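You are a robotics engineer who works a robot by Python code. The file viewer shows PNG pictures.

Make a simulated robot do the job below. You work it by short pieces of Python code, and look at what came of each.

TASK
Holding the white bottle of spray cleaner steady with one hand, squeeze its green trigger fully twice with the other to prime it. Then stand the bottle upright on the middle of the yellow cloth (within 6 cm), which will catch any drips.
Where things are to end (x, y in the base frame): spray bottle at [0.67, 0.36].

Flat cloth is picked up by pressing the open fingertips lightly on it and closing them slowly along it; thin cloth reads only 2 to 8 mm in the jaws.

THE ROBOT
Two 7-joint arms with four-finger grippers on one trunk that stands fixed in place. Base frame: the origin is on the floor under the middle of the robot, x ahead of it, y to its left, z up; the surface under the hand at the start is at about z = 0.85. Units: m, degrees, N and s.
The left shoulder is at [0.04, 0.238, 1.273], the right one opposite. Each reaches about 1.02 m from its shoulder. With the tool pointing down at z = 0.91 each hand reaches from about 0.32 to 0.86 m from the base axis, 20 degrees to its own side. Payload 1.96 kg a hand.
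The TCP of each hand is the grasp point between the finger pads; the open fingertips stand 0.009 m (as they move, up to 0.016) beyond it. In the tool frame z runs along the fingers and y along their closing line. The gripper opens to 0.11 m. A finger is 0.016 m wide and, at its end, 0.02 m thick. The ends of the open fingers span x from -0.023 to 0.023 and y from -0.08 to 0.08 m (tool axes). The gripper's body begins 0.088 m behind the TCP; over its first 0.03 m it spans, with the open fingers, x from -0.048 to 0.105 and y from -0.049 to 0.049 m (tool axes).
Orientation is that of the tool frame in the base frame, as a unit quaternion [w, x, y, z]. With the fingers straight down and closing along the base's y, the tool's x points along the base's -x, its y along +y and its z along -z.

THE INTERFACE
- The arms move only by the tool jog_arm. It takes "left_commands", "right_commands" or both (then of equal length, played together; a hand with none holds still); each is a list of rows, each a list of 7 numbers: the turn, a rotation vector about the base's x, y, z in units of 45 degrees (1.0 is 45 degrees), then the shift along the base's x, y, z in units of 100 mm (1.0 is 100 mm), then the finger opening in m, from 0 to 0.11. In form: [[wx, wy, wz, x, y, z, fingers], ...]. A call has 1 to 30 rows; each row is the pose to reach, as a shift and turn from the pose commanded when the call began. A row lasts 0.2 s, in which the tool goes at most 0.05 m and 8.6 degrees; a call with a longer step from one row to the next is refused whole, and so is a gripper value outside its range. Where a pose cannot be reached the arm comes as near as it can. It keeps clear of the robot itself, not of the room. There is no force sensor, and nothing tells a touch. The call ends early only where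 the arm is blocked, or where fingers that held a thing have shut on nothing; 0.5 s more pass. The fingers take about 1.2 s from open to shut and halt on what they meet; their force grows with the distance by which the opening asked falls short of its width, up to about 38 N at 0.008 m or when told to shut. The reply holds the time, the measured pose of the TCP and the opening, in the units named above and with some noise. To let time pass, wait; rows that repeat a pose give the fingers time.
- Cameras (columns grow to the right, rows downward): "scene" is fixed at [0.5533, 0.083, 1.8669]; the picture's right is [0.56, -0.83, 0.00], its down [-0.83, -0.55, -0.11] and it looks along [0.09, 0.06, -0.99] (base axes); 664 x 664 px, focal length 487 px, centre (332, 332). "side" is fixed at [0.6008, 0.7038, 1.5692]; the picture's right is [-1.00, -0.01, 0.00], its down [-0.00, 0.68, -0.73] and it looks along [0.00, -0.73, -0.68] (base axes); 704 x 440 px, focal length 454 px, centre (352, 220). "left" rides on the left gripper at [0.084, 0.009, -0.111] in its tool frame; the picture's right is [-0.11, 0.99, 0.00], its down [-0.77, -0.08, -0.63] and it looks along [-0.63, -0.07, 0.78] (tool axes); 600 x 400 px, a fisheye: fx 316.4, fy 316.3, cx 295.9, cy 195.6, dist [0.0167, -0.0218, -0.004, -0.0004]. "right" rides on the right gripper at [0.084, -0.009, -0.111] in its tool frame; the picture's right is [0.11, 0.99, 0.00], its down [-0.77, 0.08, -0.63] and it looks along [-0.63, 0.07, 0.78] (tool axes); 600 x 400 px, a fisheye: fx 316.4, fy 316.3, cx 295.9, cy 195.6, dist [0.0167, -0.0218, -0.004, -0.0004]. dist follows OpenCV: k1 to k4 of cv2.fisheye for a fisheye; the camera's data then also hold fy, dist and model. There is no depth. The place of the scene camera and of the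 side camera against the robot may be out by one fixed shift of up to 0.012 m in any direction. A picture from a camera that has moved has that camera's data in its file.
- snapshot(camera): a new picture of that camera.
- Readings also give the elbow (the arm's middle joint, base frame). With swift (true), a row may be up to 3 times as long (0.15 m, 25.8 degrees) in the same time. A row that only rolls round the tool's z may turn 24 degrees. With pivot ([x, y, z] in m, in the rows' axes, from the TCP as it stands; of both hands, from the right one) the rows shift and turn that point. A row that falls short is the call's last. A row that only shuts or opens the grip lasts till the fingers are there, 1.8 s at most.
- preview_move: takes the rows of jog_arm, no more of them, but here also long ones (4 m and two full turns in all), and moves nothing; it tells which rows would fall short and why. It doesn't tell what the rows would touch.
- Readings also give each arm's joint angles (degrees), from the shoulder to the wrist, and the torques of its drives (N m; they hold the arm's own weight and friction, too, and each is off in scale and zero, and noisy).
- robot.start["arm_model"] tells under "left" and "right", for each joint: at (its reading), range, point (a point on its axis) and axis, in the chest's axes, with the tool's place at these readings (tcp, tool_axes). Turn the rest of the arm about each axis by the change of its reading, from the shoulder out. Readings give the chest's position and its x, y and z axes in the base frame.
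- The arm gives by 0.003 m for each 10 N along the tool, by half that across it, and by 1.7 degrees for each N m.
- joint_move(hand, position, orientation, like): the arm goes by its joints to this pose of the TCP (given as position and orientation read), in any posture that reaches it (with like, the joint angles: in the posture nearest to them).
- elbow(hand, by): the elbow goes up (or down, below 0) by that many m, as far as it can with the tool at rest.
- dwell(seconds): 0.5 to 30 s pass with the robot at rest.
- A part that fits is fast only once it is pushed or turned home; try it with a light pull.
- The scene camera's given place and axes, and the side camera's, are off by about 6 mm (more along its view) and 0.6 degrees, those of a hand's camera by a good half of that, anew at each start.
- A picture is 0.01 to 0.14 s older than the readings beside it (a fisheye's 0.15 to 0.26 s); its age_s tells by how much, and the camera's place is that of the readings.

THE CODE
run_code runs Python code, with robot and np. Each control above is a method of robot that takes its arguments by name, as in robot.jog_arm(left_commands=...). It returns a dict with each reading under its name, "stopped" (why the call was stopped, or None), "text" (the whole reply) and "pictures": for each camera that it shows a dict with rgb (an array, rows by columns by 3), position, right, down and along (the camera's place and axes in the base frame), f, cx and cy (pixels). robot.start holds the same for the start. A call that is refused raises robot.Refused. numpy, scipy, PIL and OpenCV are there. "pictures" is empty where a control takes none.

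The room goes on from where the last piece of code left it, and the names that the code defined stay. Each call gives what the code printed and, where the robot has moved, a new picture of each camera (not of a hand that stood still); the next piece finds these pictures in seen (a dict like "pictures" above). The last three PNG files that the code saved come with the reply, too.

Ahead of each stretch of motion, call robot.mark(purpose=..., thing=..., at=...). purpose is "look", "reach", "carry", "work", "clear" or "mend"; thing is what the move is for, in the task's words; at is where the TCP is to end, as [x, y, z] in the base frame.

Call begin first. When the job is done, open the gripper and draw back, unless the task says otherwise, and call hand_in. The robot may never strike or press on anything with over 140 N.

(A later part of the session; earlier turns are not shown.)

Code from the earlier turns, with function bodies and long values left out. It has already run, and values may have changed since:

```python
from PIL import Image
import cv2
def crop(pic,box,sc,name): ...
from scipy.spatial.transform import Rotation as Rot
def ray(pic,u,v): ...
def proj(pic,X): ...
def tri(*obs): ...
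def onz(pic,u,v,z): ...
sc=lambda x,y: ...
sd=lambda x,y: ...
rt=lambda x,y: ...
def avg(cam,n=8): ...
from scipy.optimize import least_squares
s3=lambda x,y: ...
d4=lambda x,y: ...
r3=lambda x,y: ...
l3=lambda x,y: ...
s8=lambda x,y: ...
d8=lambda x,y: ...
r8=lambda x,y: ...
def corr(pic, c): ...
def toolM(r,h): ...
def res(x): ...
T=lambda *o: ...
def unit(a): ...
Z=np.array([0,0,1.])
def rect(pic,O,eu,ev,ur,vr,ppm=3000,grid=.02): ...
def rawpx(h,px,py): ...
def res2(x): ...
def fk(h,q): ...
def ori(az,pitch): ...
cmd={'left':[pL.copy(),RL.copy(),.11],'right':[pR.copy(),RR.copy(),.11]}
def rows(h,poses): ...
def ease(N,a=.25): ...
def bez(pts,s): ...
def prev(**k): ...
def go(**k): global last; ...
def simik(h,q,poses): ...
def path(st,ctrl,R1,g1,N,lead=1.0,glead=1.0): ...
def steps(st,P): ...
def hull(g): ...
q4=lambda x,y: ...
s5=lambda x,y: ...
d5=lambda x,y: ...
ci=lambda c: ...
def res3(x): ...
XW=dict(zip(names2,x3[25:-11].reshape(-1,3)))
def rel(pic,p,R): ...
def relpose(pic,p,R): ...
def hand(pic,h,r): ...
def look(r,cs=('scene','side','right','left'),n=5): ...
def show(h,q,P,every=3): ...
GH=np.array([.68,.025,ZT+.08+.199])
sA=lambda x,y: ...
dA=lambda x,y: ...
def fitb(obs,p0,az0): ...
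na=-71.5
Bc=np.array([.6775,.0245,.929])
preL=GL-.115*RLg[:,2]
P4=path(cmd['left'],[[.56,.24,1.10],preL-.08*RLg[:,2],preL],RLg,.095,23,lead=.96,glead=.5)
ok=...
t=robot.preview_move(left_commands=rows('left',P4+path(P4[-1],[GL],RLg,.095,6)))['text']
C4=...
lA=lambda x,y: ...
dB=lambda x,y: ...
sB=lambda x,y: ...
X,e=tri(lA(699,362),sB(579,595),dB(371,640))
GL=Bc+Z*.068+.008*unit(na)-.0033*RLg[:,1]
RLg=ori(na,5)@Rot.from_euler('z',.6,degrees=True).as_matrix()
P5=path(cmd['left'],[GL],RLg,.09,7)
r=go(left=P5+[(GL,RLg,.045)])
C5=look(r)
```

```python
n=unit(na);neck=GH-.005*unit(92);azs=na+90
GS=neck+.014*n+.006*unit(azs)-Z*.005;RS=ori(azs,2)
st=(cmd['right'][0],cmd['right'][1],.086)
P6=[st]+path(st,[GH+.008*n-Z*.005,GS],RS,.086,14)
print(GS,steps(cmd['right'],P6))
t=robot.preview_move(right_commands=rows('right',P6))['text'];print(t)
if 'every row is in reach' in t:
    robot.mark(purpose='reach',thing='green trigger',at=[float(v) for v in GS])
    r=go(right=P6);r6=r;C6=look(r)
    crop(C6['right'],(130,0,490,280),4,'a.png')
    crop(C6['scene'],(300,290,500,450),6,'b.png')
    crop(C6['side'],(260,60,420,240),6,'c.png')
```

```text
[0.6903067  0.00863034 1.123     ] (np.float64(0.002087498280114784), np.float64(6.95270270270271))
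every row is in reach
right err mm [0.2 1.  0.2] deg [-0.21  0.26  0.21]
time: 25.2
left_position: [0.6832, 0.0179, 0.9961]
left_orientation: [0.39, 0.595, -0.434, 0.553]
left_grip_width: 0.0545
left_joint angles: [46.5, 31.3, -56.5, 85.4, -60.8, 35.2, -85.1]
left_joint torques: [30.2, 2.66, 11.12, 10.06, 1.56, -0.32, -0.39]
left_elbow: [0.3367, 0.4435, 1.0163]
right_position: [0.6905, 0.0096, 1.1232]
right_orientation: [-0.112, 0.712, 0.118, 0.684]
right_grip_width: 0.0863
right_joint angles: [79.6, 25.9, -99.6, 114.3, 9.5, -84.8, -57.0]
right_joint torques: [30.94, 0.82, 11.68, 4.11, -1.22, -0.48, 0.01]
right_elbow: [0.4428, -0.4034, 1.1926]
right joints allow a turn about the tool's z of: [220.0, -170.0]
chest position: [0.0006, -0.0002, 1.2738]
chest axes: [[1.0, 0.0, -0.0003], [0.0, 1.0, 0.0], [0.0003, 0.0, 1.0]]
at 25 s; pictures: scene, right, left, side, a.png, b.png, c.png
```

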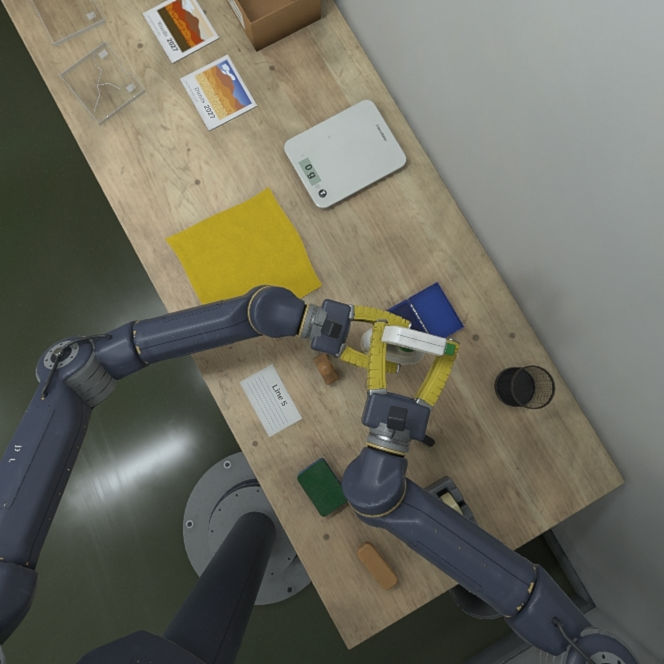

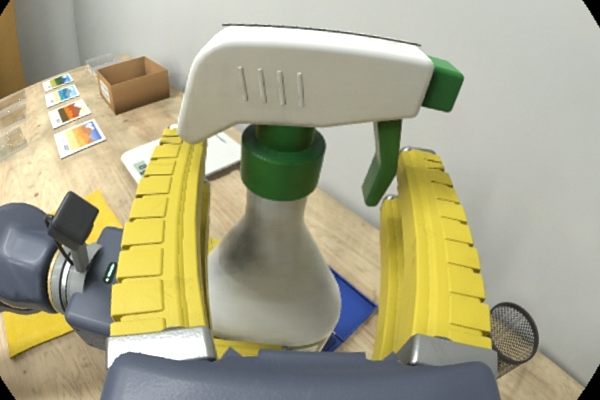

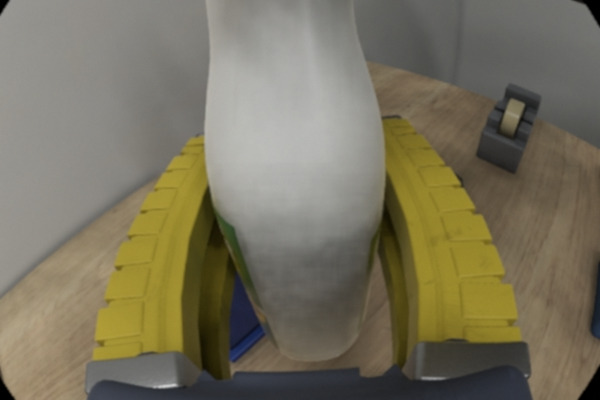

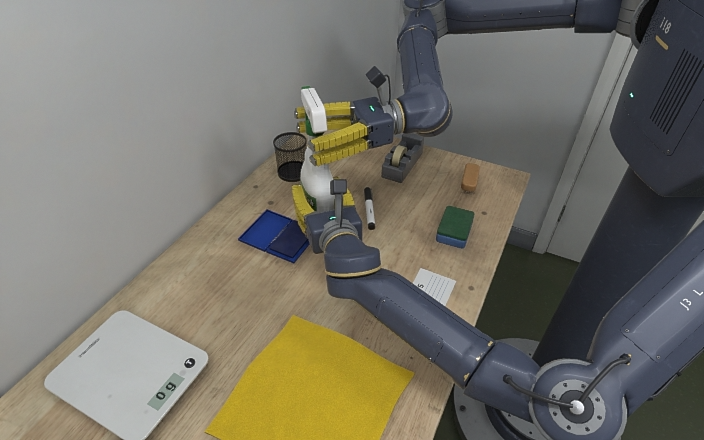

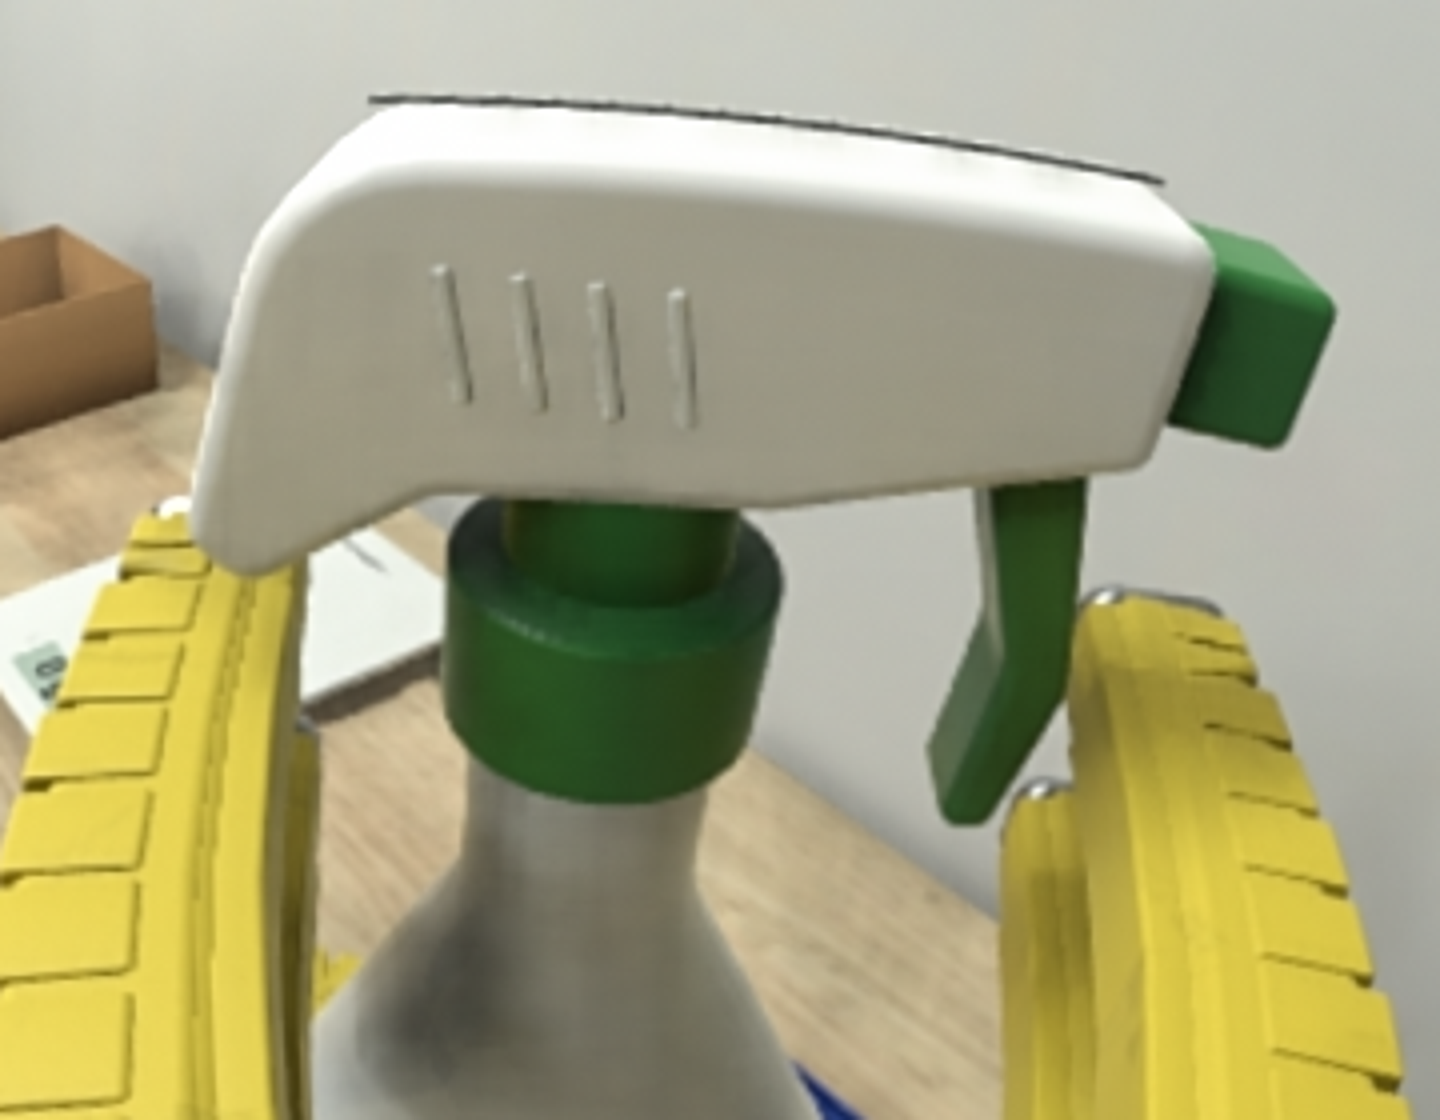

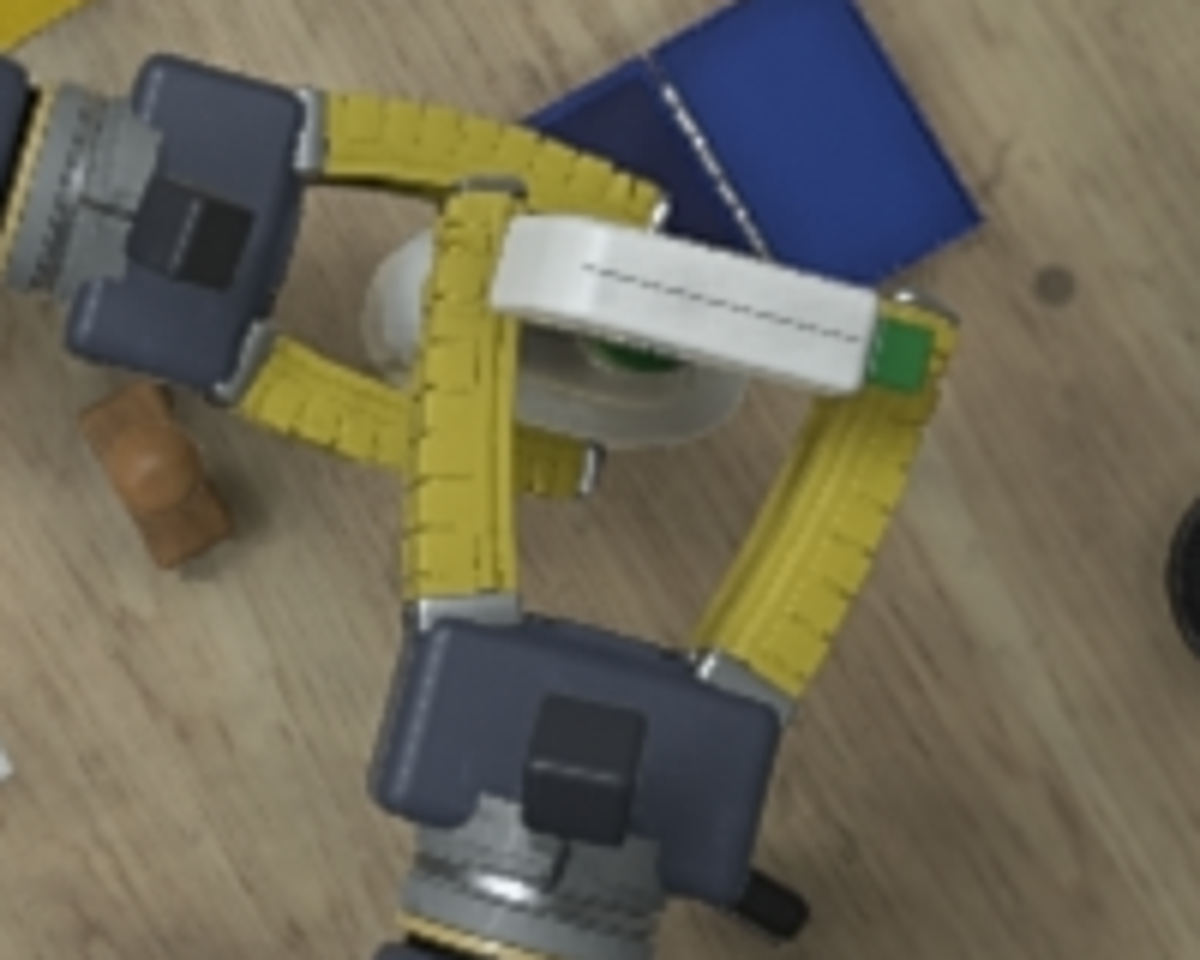

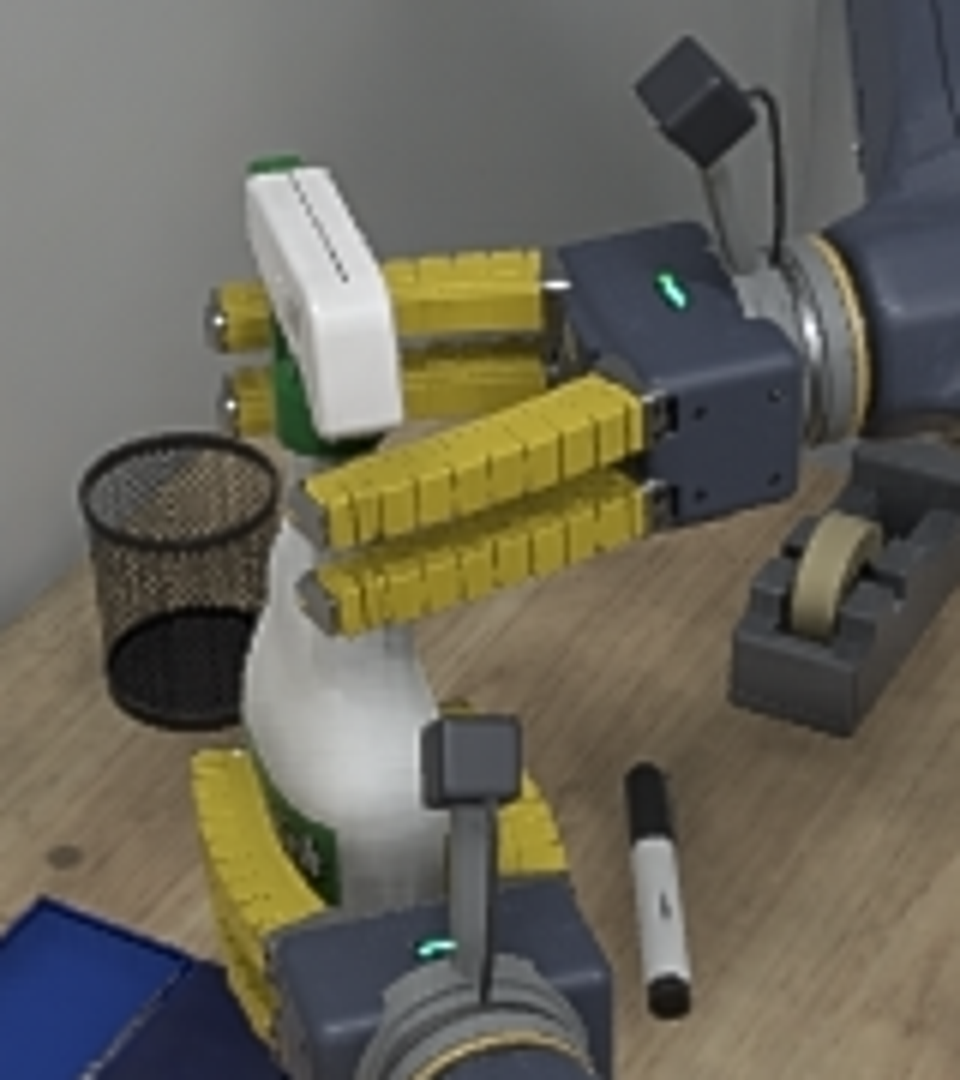

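```python
p6,R6=toolM(r6,'right')
qA=lambda x,y:(C6['right'],130+x/4-.5,y/4-.5);sC=lambda x,y:(C6['scene'],300+x/6-.5,290+y/6-.5);dC=lambda x,y:(C6['side'],260+x/6-.5,60+y/6-.5)
for nm,o in dict(lb=(qA(369,99),sC(582,265),dC(347,283)),lf=(qA(1165,181),sC(872,341),dC(291,170)),ftip=(sC(928,305),dC(217,322)),rtip=(sC(492,182),dC(308,514))).items():
    X,e=tri(*o);print(nm,X,(R6.T@(X-p6)).round(4),e)
def side_view(C,r,z=-.007):
    p,R=toolM(r,'right');return rect(C['right'],p+R[:,2]*z,R[:,1],R[:,0],(-.07,.06),(-.05,.085),ppm=7000,grid=.01)
Image.fromarray(np.hstack([side_view(C6,r6),side_view(C6,r6,-.014)])).save('a.png')
```

```text
lb [0.6699 0.0395 1.1956] [ 0.072  -0.0348 -0.0128] [0.0017, 0.0009, 0.0015]
lf [ 0.6907 -0.0234  1.1974] [ 0.0737  0.0315 -0.0134] [0.0016, 0.0013, 0.0021]
ftip [ 0.7183 -0.0413  1.1362] [0.0133 0.0572 0.0095] [0.0003, 0.0003]
rtip [0.6827 0.0656 1.1373] [ 0.0146 -0.0555  0.01  ] [0.0006, 0.0006]
at 25 s; pictures: a.png
```

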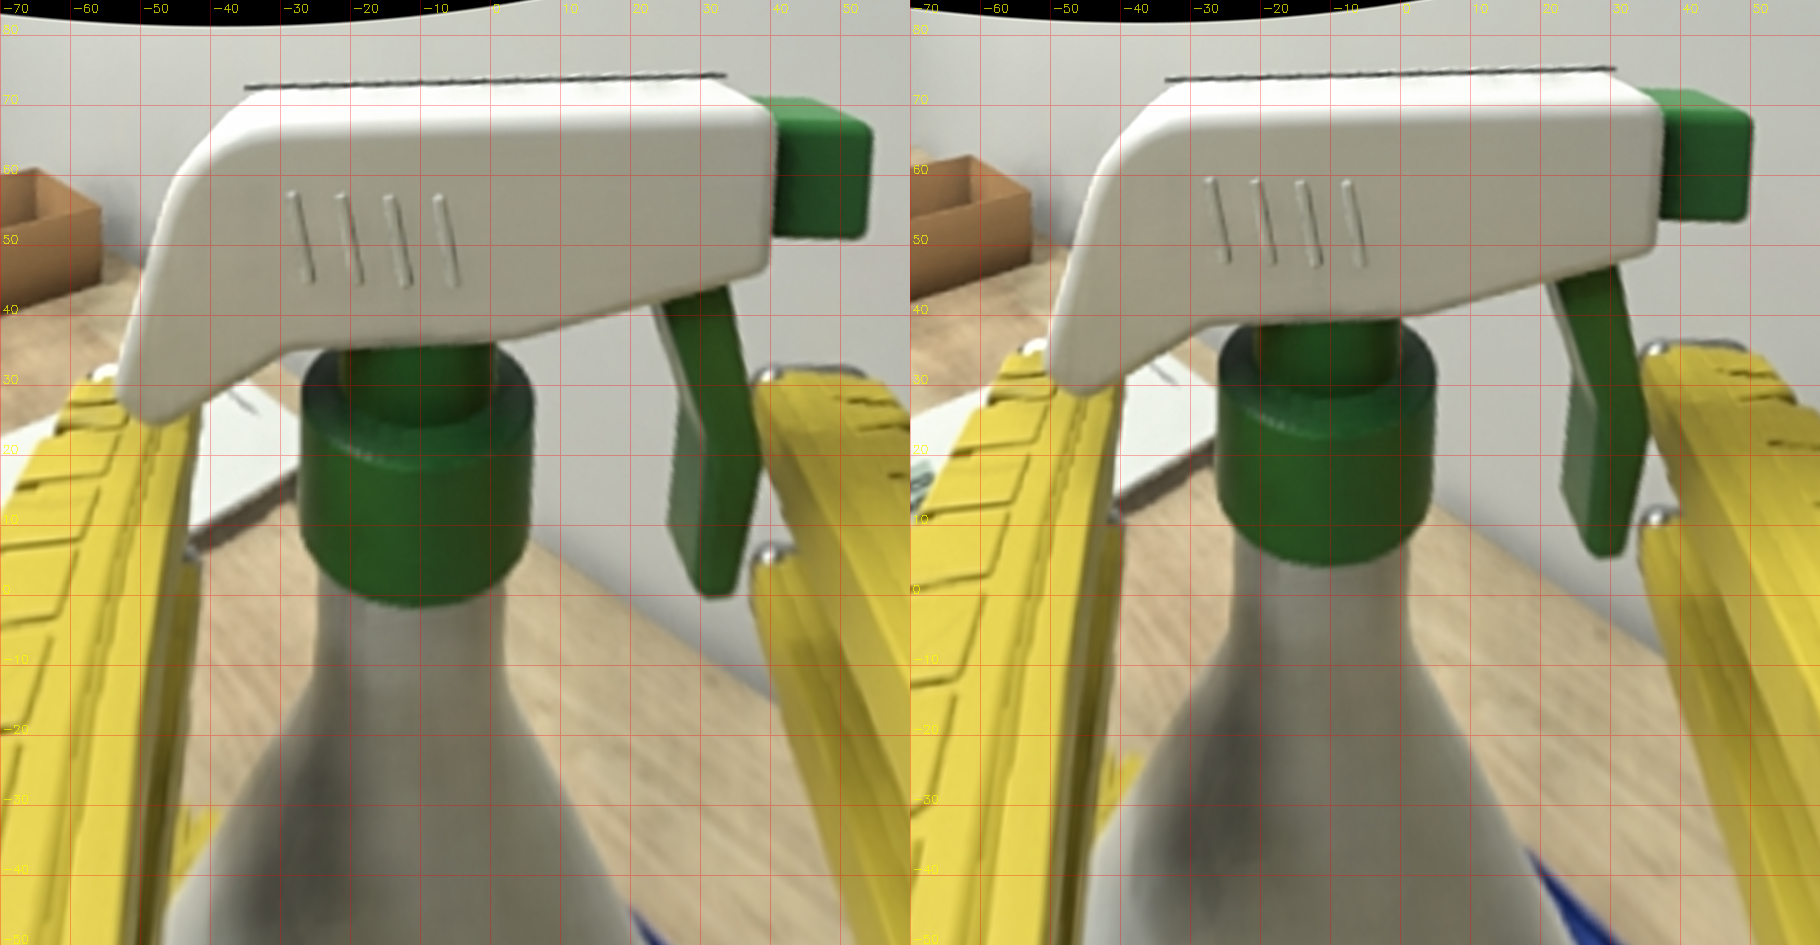

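```python
yv=RS[:,1];RQ=RS@Rot.from_euler('z',6.5,degrees=True).as_matrix()
assert RQ[2,1]<0   # front (+y) finger goes down
Q0=GS-.003*unit(azs)
def Rq(f): return RS@Rot.from_euler('z',6.5*f,degrees=True).as_matrix()
P7=[(GS+(Q0+.001*yv-GS)*f,Rq(f),g) for f,g in((.33,.074),(.75,.064),(1,.058))]
SQ=[(Q0+y*yv,RQ,g) for y,g in((0,.052),(-.0028,.046),(-.005,.040),(-.005,.030))]
robot.mark(purpose='work',thing='green trigger',at=[float(v) for v in SQ[-1][0]])
r=go(right=P7+SQ);r7=r;C7=look(r)
crop(C7['right'],(130,0,490,280),4,'a.png')
Image.fromarray(np.hstack([rect(C['right'],p6+R6[:,2]*-.014,R6[:,1],R6[:,0],(-.07,.06),(-.05,.085),ppm=7000,grid=.01) for C in(C6,C7)])).save('b.png')
crop(C7['side'],(260,60,420,240),6,'c.png')
```

```text
right err mm [ 2.7  1.5 -0.1] deg [0.11 0.31 0.3 ]
time: 27.9
left_position: [0.6803, 0.0157, 0.9968]
left_orientation: [0.381, 0.584, -0.449, 0.559]
left_grip_width: 0.0546
left_joint angles: [46.3, 31.1, -56.3, 85.8, -61.4, 35.4, -87.2]
left_joint torques: [31.38, 7.72, 12.39, 5.54, 2.05, -1.31, 0.78]
left_elbow: [0.3377, 0.4416, 1.0144]
right_position: [0.6886, 0.0139, 1.1229]
right_orientation: [-0.153, 0.717, 0.076, 0.676]
right_grip_width: 0.0369
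right_joint angles: [77.2, 25.6, -96.7, 114.3, 9.0, -84.5, -53.0]
right_joint torques: [31.7, 0.42, 11.17, 6.22, -1.45, -0.87, -0.1]
right_elbow: [0.4431, -0.3997, 1.1781]
right joints allow a turn about the tool's z of: [210.0, -170.0]
chest position: [0.0006, -0.0002, 1.2738]
chest axes: [[1.0, 0.0, -0.0002], [0.0, 1.0, 0.0], [0.0002, 0.0, 1.0]]
at 28 s; pictures: scene, right, left, side, a.png, b.png, c.png
```

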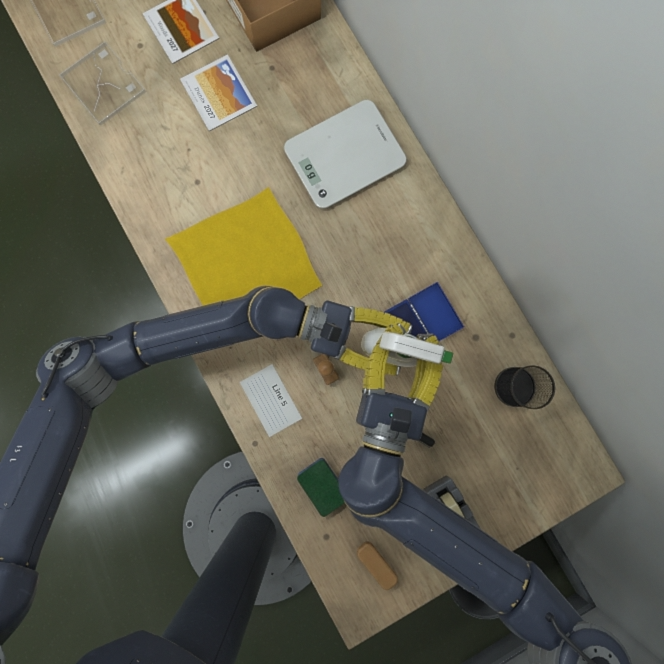

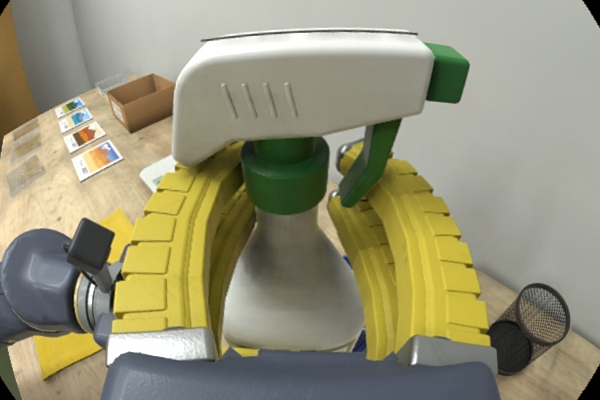

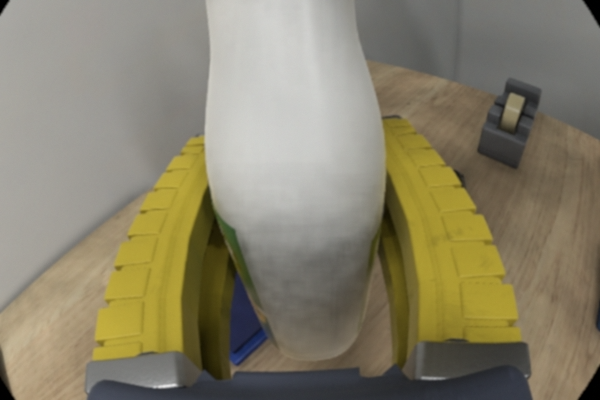

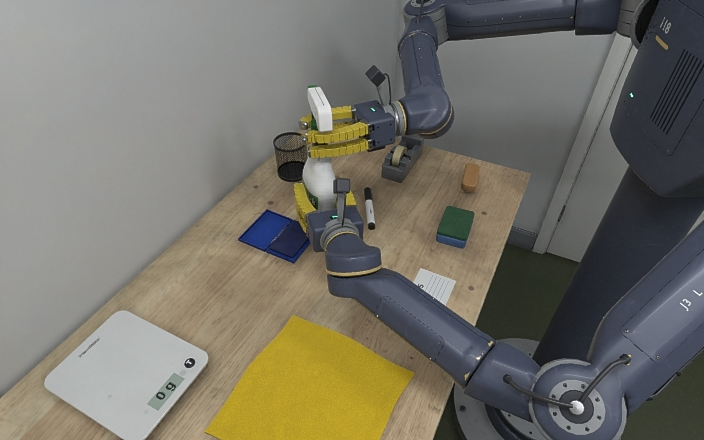

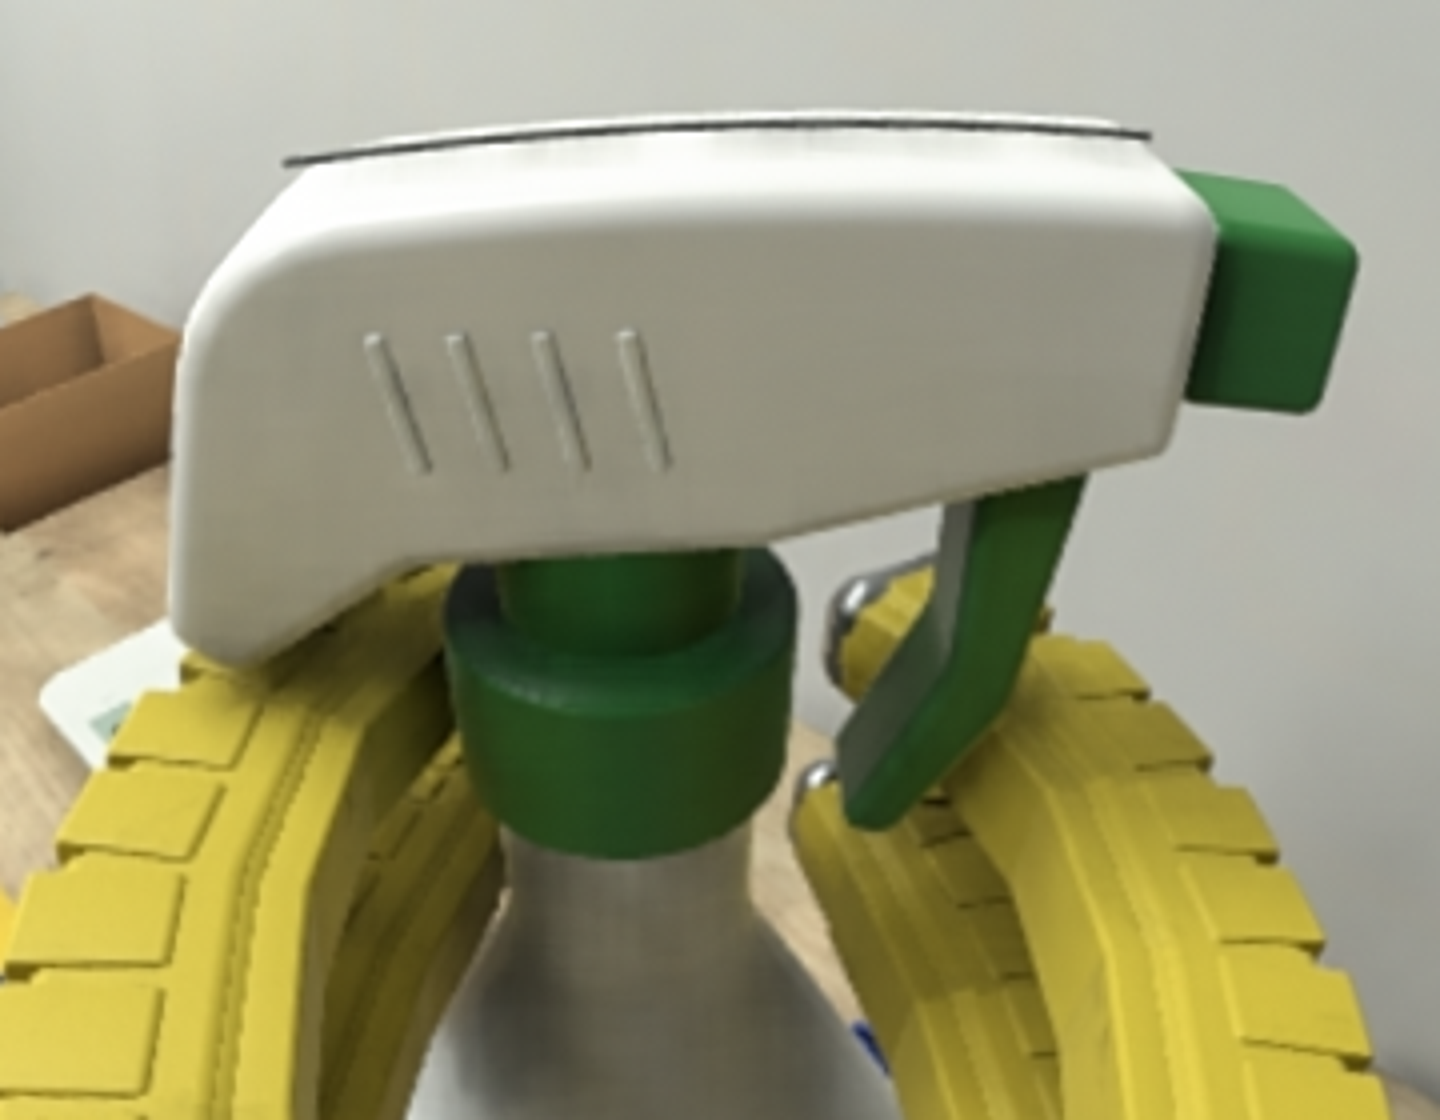

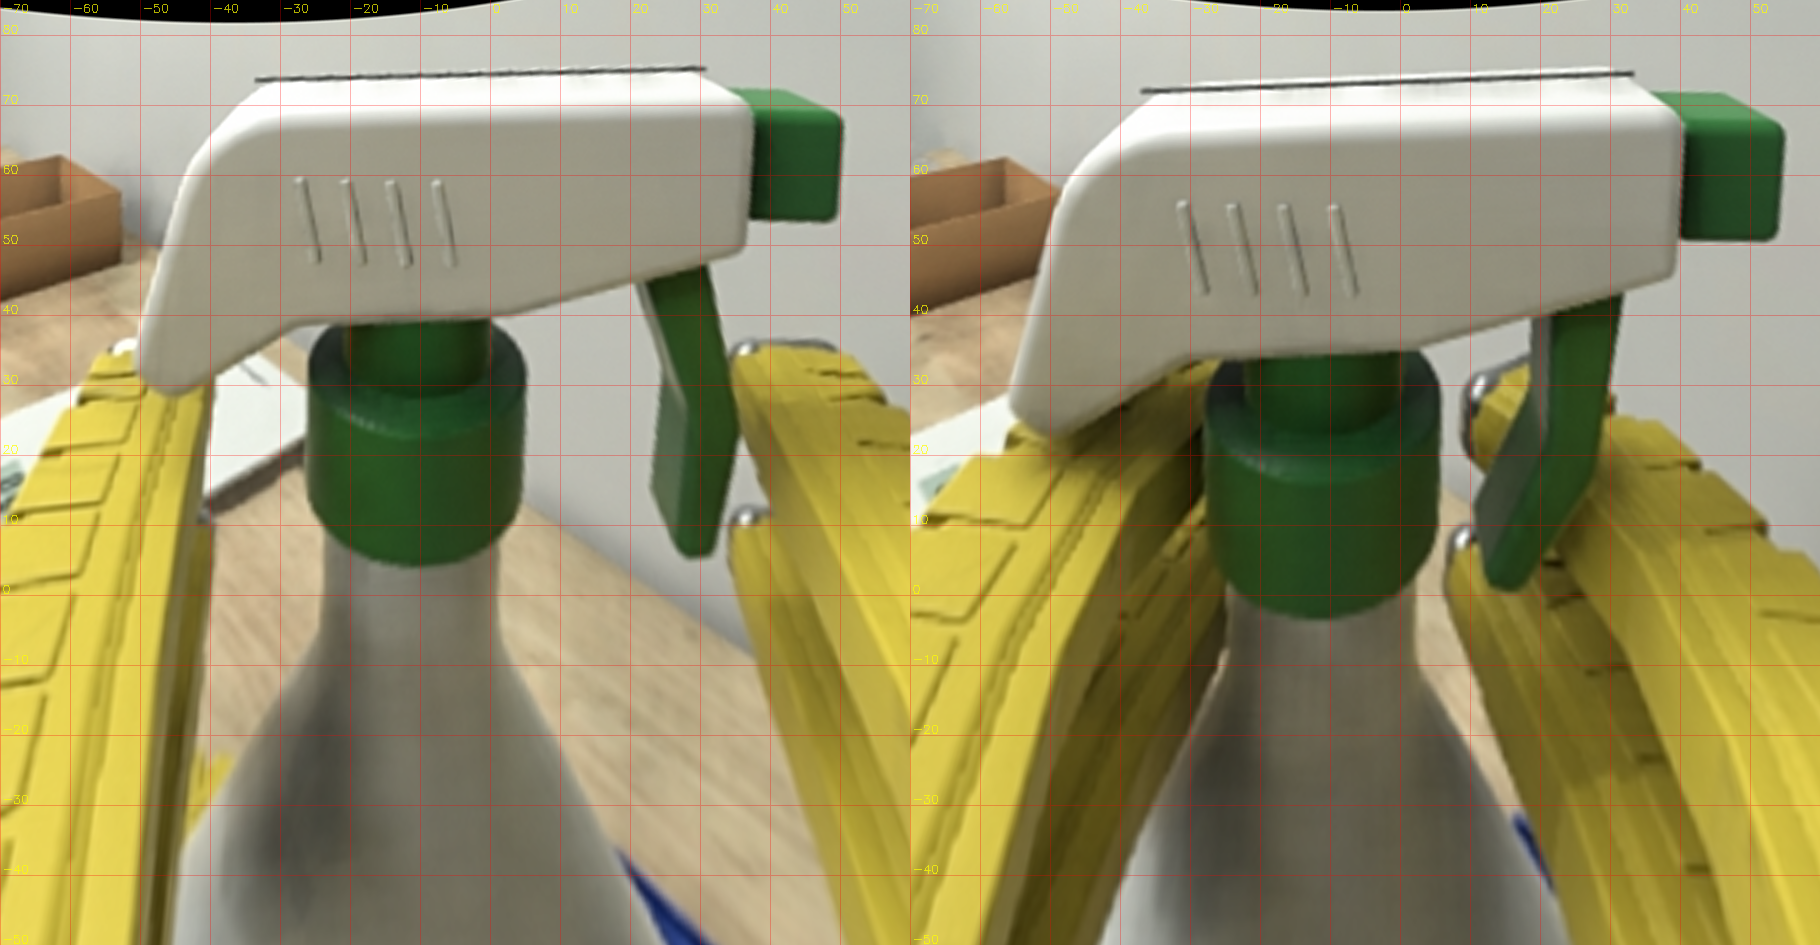

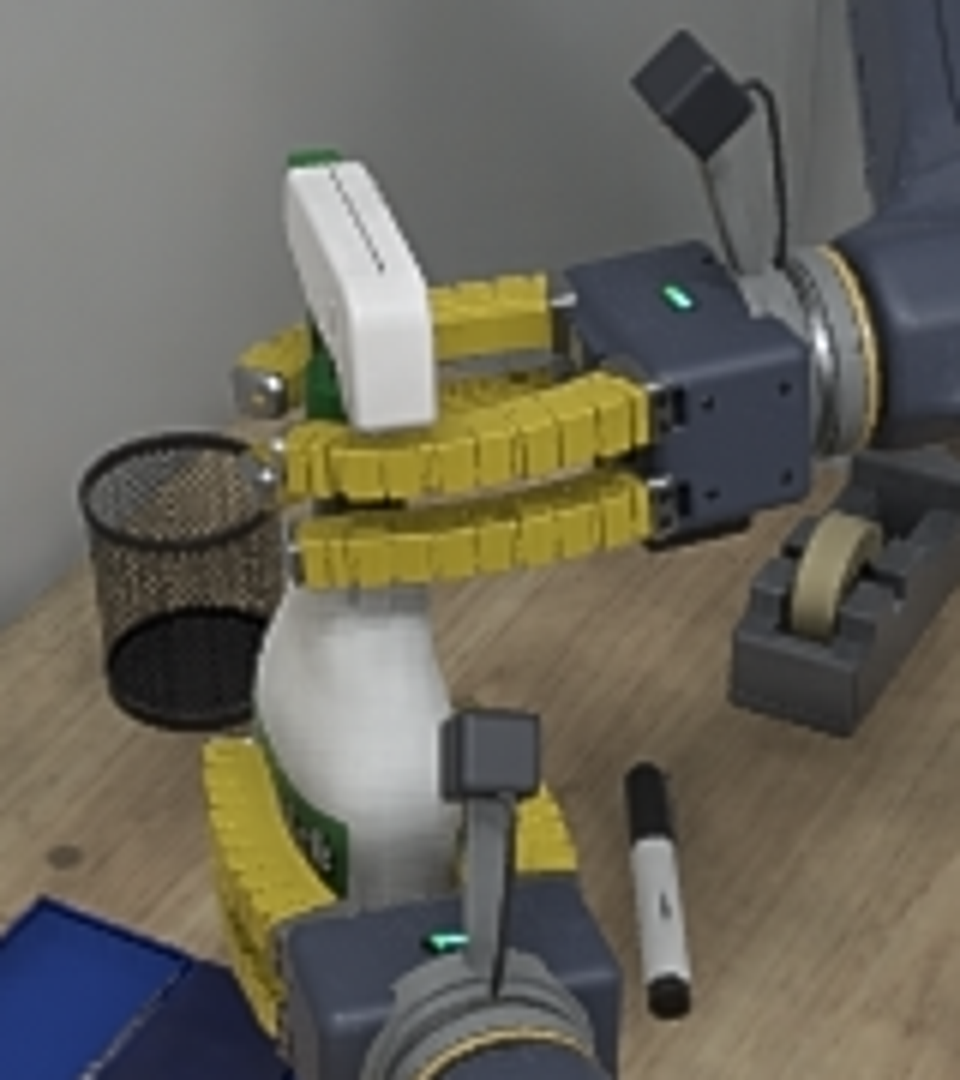

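```python
r=go(right=[(cmd['right'][0],RQ,.02)]);r8_=r;C8=look(r,('right','side'))
Image.fromarray(np.hstack([rect(C['right'],p6+R6[:,2]*-.028,R6[:,1],R6[:,0],(-.05,.05),(-.02,.085),ppm=9000,grid=.01) for C in(C7,C8)])).save('b.png')
```

```text
right err mm [ 3.5  3.5 -0.1] deg [0.08 0.47 0.3 ]
time: 28.7
left_position: [0.6798, 0.0144, 0.9963]
left_orientation: [0.379, 0.582, -0.451, 0.561]
left_grip_width: 0.0546
left_joint angles: [46.3, 31.1, -56.2, 85.8, -61.5, 35.5, -87.6]
left_joint torques: [30.84, 8.28, 13.13, 3.99, 2.25, -1.71, 1.15]
left_elbow: [0.3364, 0.4439, 1.0149]
right_position: [0.6894, 0.0159, 1.1229]
right_orientation: [-0.153, 0.718, 0.076, 0.675]
right_grip_width: 0.0325
right_joint angles: [77.2, 25.5, -96.6, 114.2, 9.4, -84.7, -53.2]
right_joint torques: [30.76, 2.29, 11.39, 6.85, -1.45, -1.43, -0.31]
right_elbow: [0.4434, -0.3999, 1.177]
right joints allow a turn about the tool's z of: [210.0, -170.0]
chest position: [0.0006, -0.0001, 1.2738]
chest axes: [[1.0, 0.0, -0.0002], [0.0, 1.0, -0.0001], [0.0002, 0.0001, 1.0]]
at 29 s; pictures: scene, right, left, side, b.png
```

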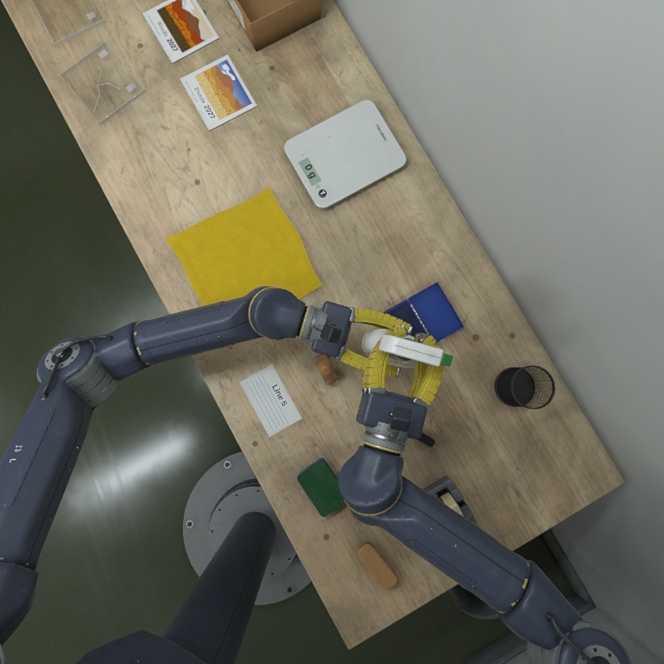

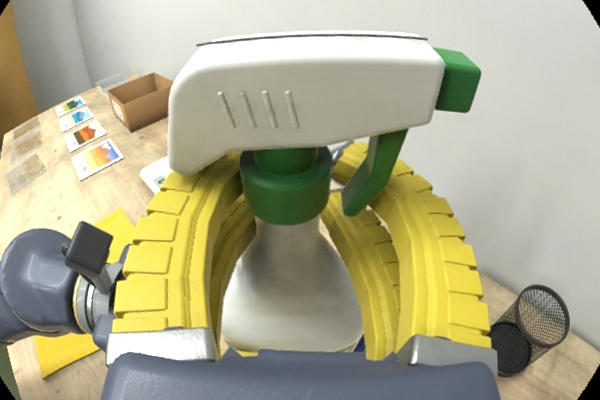

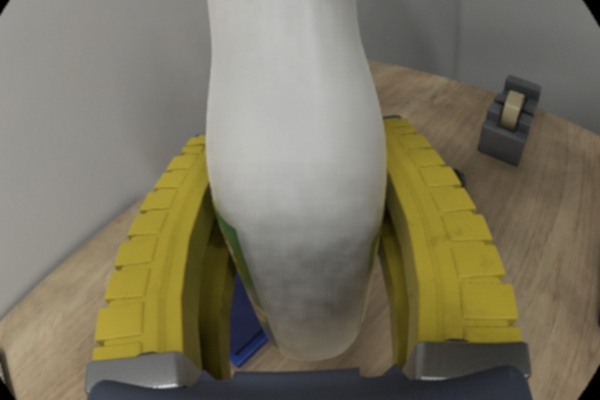

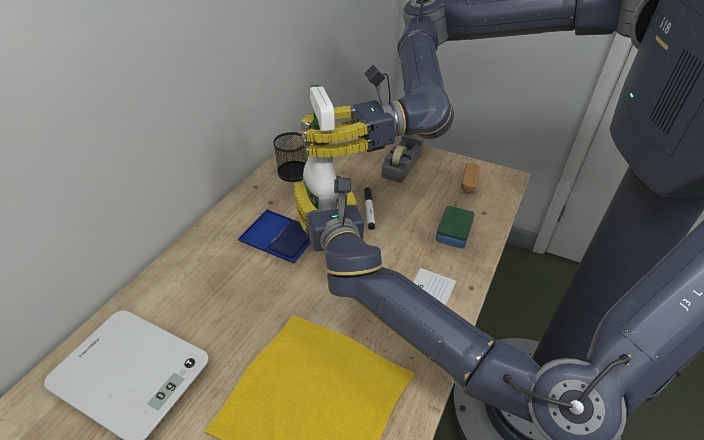

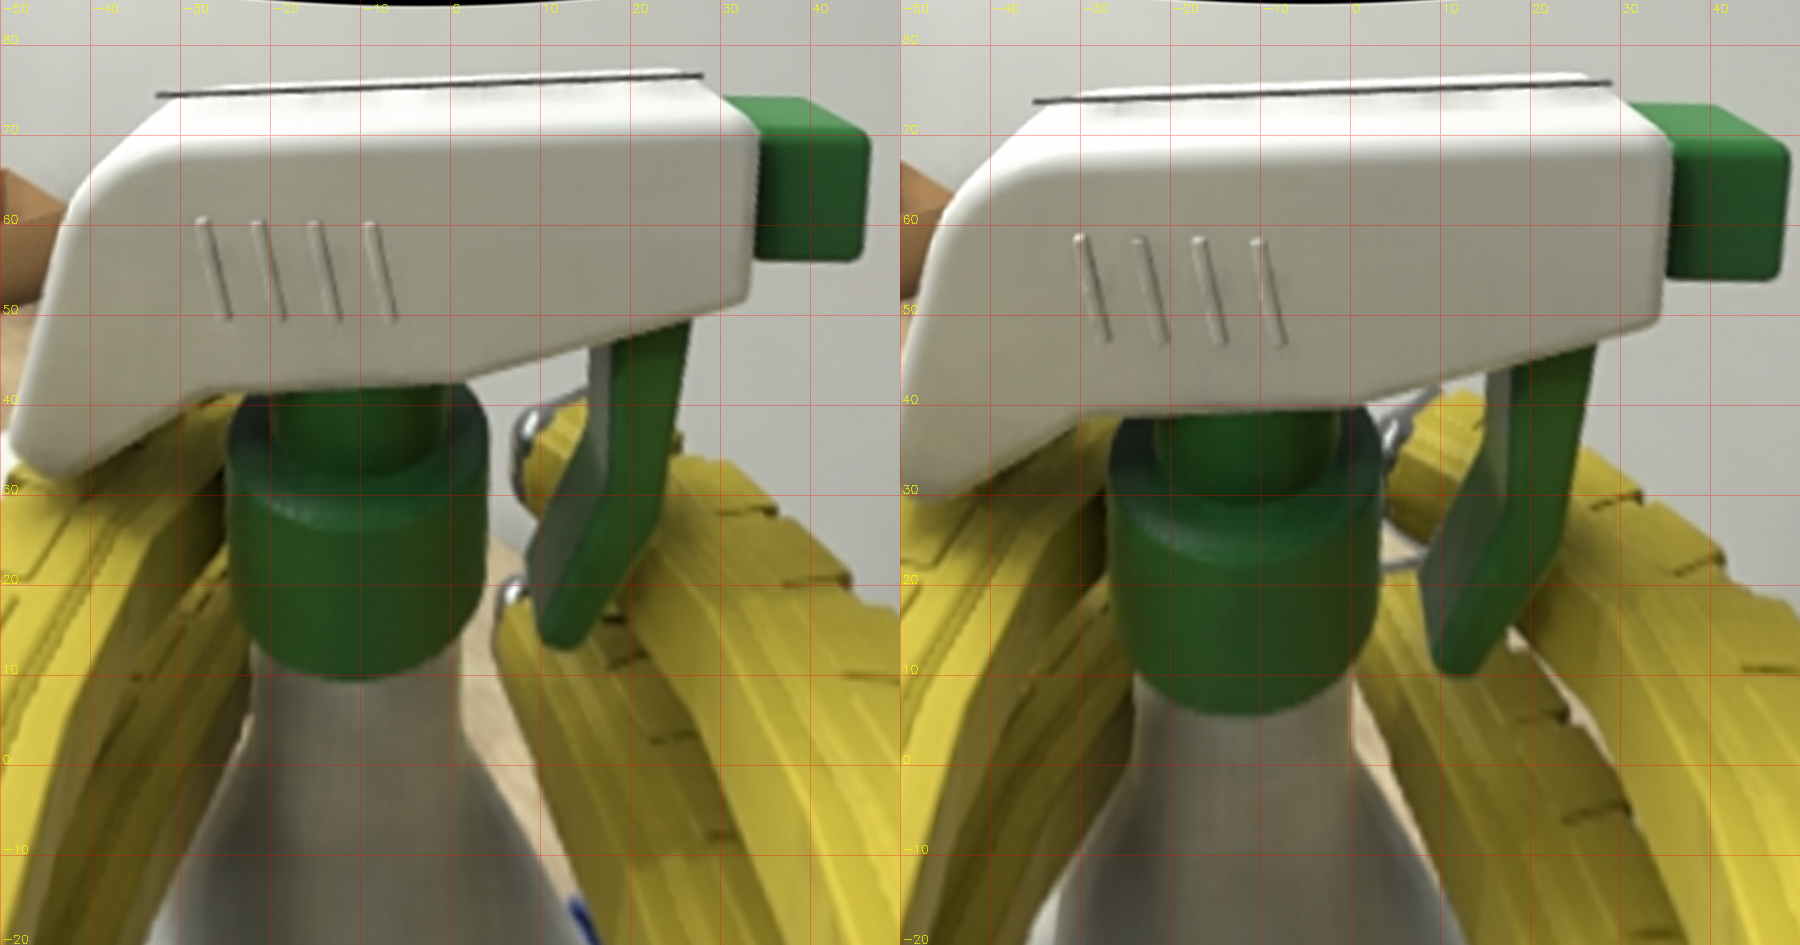

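```python
from scipy.ndimage import map_coordinates
def backrect(C,z,px,py,u0,v1,ppm):
    return proj(C['right'],p6+R6[:,2]*z+R6[:,1]*(u0+px/ppm)+R6[:,0]*(v1-py/ppm))[0]
# head frame from picture 6: origin on mid plane, axes n(y), up(x), depth(z)
O6=p6+R6[:,2]*-.0115
def onplane(pic,uv,O,nrm):
    o,d=ray(pic,*uv);return o+d*((O-o)@nrm)/(d@nrm)
dz=unit(azs)
def gray(p): return cv2.GaussianBlur(p['rgb'].mean(2).astype(np.float32),(0,0),.7)
feat={'lb':((369,99),0),'lf':((1165,181),0),'r1t':((441,268),-.012),'r1b':((462,402),-.012),'r4t':((678,292),-.012),'r4b':((688,427),-.012),'nz':((1334,312),-.008),'nzb':((1278,446),-.008),'nzr':((1168,424),-.009),'fb':((1143,464),-.011),'tail':((248,575),-.011),'k1':((432,493),-.011)}
f7={'lb':(283,164),'lf':(1152,135),'r1t':(373,337),'r1b':(423,471),'r4t':(628,333),'r4b':(663,470),'nz':(1357,256),'nzb':(1314,411),'nzr':(1185,401),'fb':(1165,449),'tail':(240,667),'k1':(418,556)}
g7={'lb':(156,95),'lf':(704,76),'r1t':(202,219),'r1b':(227,321),'r4t':(370,223),'r4b':(391,322),'nz':(870,143),'nzb':(860,259),'nzr':(753,258),'fb':(746,297),'tail':(58,479),'k1':(210,388)}
g8={'lb':(133,101),'lf':(712,83),'r1t':(181,235),'r1b':(207,343),'r4t':(359,240),'r4b':(381,345),'nz':(889,153),'nzb':(878,278),'nzr':(765,277),'fb':(757,318),'tail':(27,503),'k1':(190,413)}
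XH={k:onplane(C6['right'],qA(*v[0])[1:],O6+dz*v[1],dz) for k,v in feat.items()}
def headpose(pic,uv):
    f=lambda x:np.concatenate([proj(pic,O6+x[:3]+Rot.from_rotvec(x[3:]).apply(XH[k]-O6))[0]-uv[k] for k in uv])
    s=least_squares(f,np.zeros(6),loss='soft_l1');print((s.x[:3]*1000).round(1),np.degrees(s.x[3:]).round(1),np.std(s.fun).round(2));return O6+s.x[:3],Rot.from_rotvec(s.x[3:]).as_matrix()
def trigview(pic,O,R): return rect(pic,O+R@dz*-.0068,R@n,R@Z,(0,.05),(-.005,.08),ppm=10000,grid=1)
def trigang(im):
    g=im.astype(float);s=g[...,1]/(g[...,0]+g[...,1]+1);s=cv2.GaussianBlur(s,(0,0),1.5);m=(s>.6)&(g[...,0]<75)
    out=[]
    for y in range(300,800,10):
        xs=np.where(m[y,90:])[0]
        if len(xs)>10: out.append((y,xs.max()+90))
    return np.array(out)
HP={6:(O6,np.eye(3)),7:headpose(C7['right'],{k:backrect(C7,-.028,*v,-.05,.085,9000) for k,v in g7.items()}),8:headpose(C8['right'],{k:backrect(C8,-.028,*v,-.05,.085,9000) for k,v in g8.items()})}
TV={k:trigview(C['right'],*HP[k]) for k,C in((6,C6),(7,C7),(8,C8))}
Image.fromarray(np.hstack([TV[6],TV[7],TV[8],(TV[7]//2+TV[8]//2)])).save('a.png')
for k in TV: print(k,trigang(TV[k])[::3].tolist())
```

```text
[-5.5 -2.4  0.7] [-0.1 -2.4 -0.4] 0.67
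[-9.4 -2.4  1.1] [ 0.3 -3.1 -0.4] 0.69
6 [[340, 283], [370, 289], [400, 296], [430, 303], [460, 307], [490, 312], [520, 317], [550, 317], [580, 309], [610, 297], [640, 297], [670, 294]]
7 [[330, 206], [360, 254], [390, 249], [420, 243], [450, 238], [480, 235], [510, 231], [540, 225], [570, 208], [600, 190], [630, 171], [660, 154]]
8 [[340, 198], [370, 250], [400, 245], [430, 237], [460, 236], [490, 229], [520, 226], [550, 218], [580, 200], [610, 181], [640, 162], [670, 143]]
at 29 s; pictures: a.png
```

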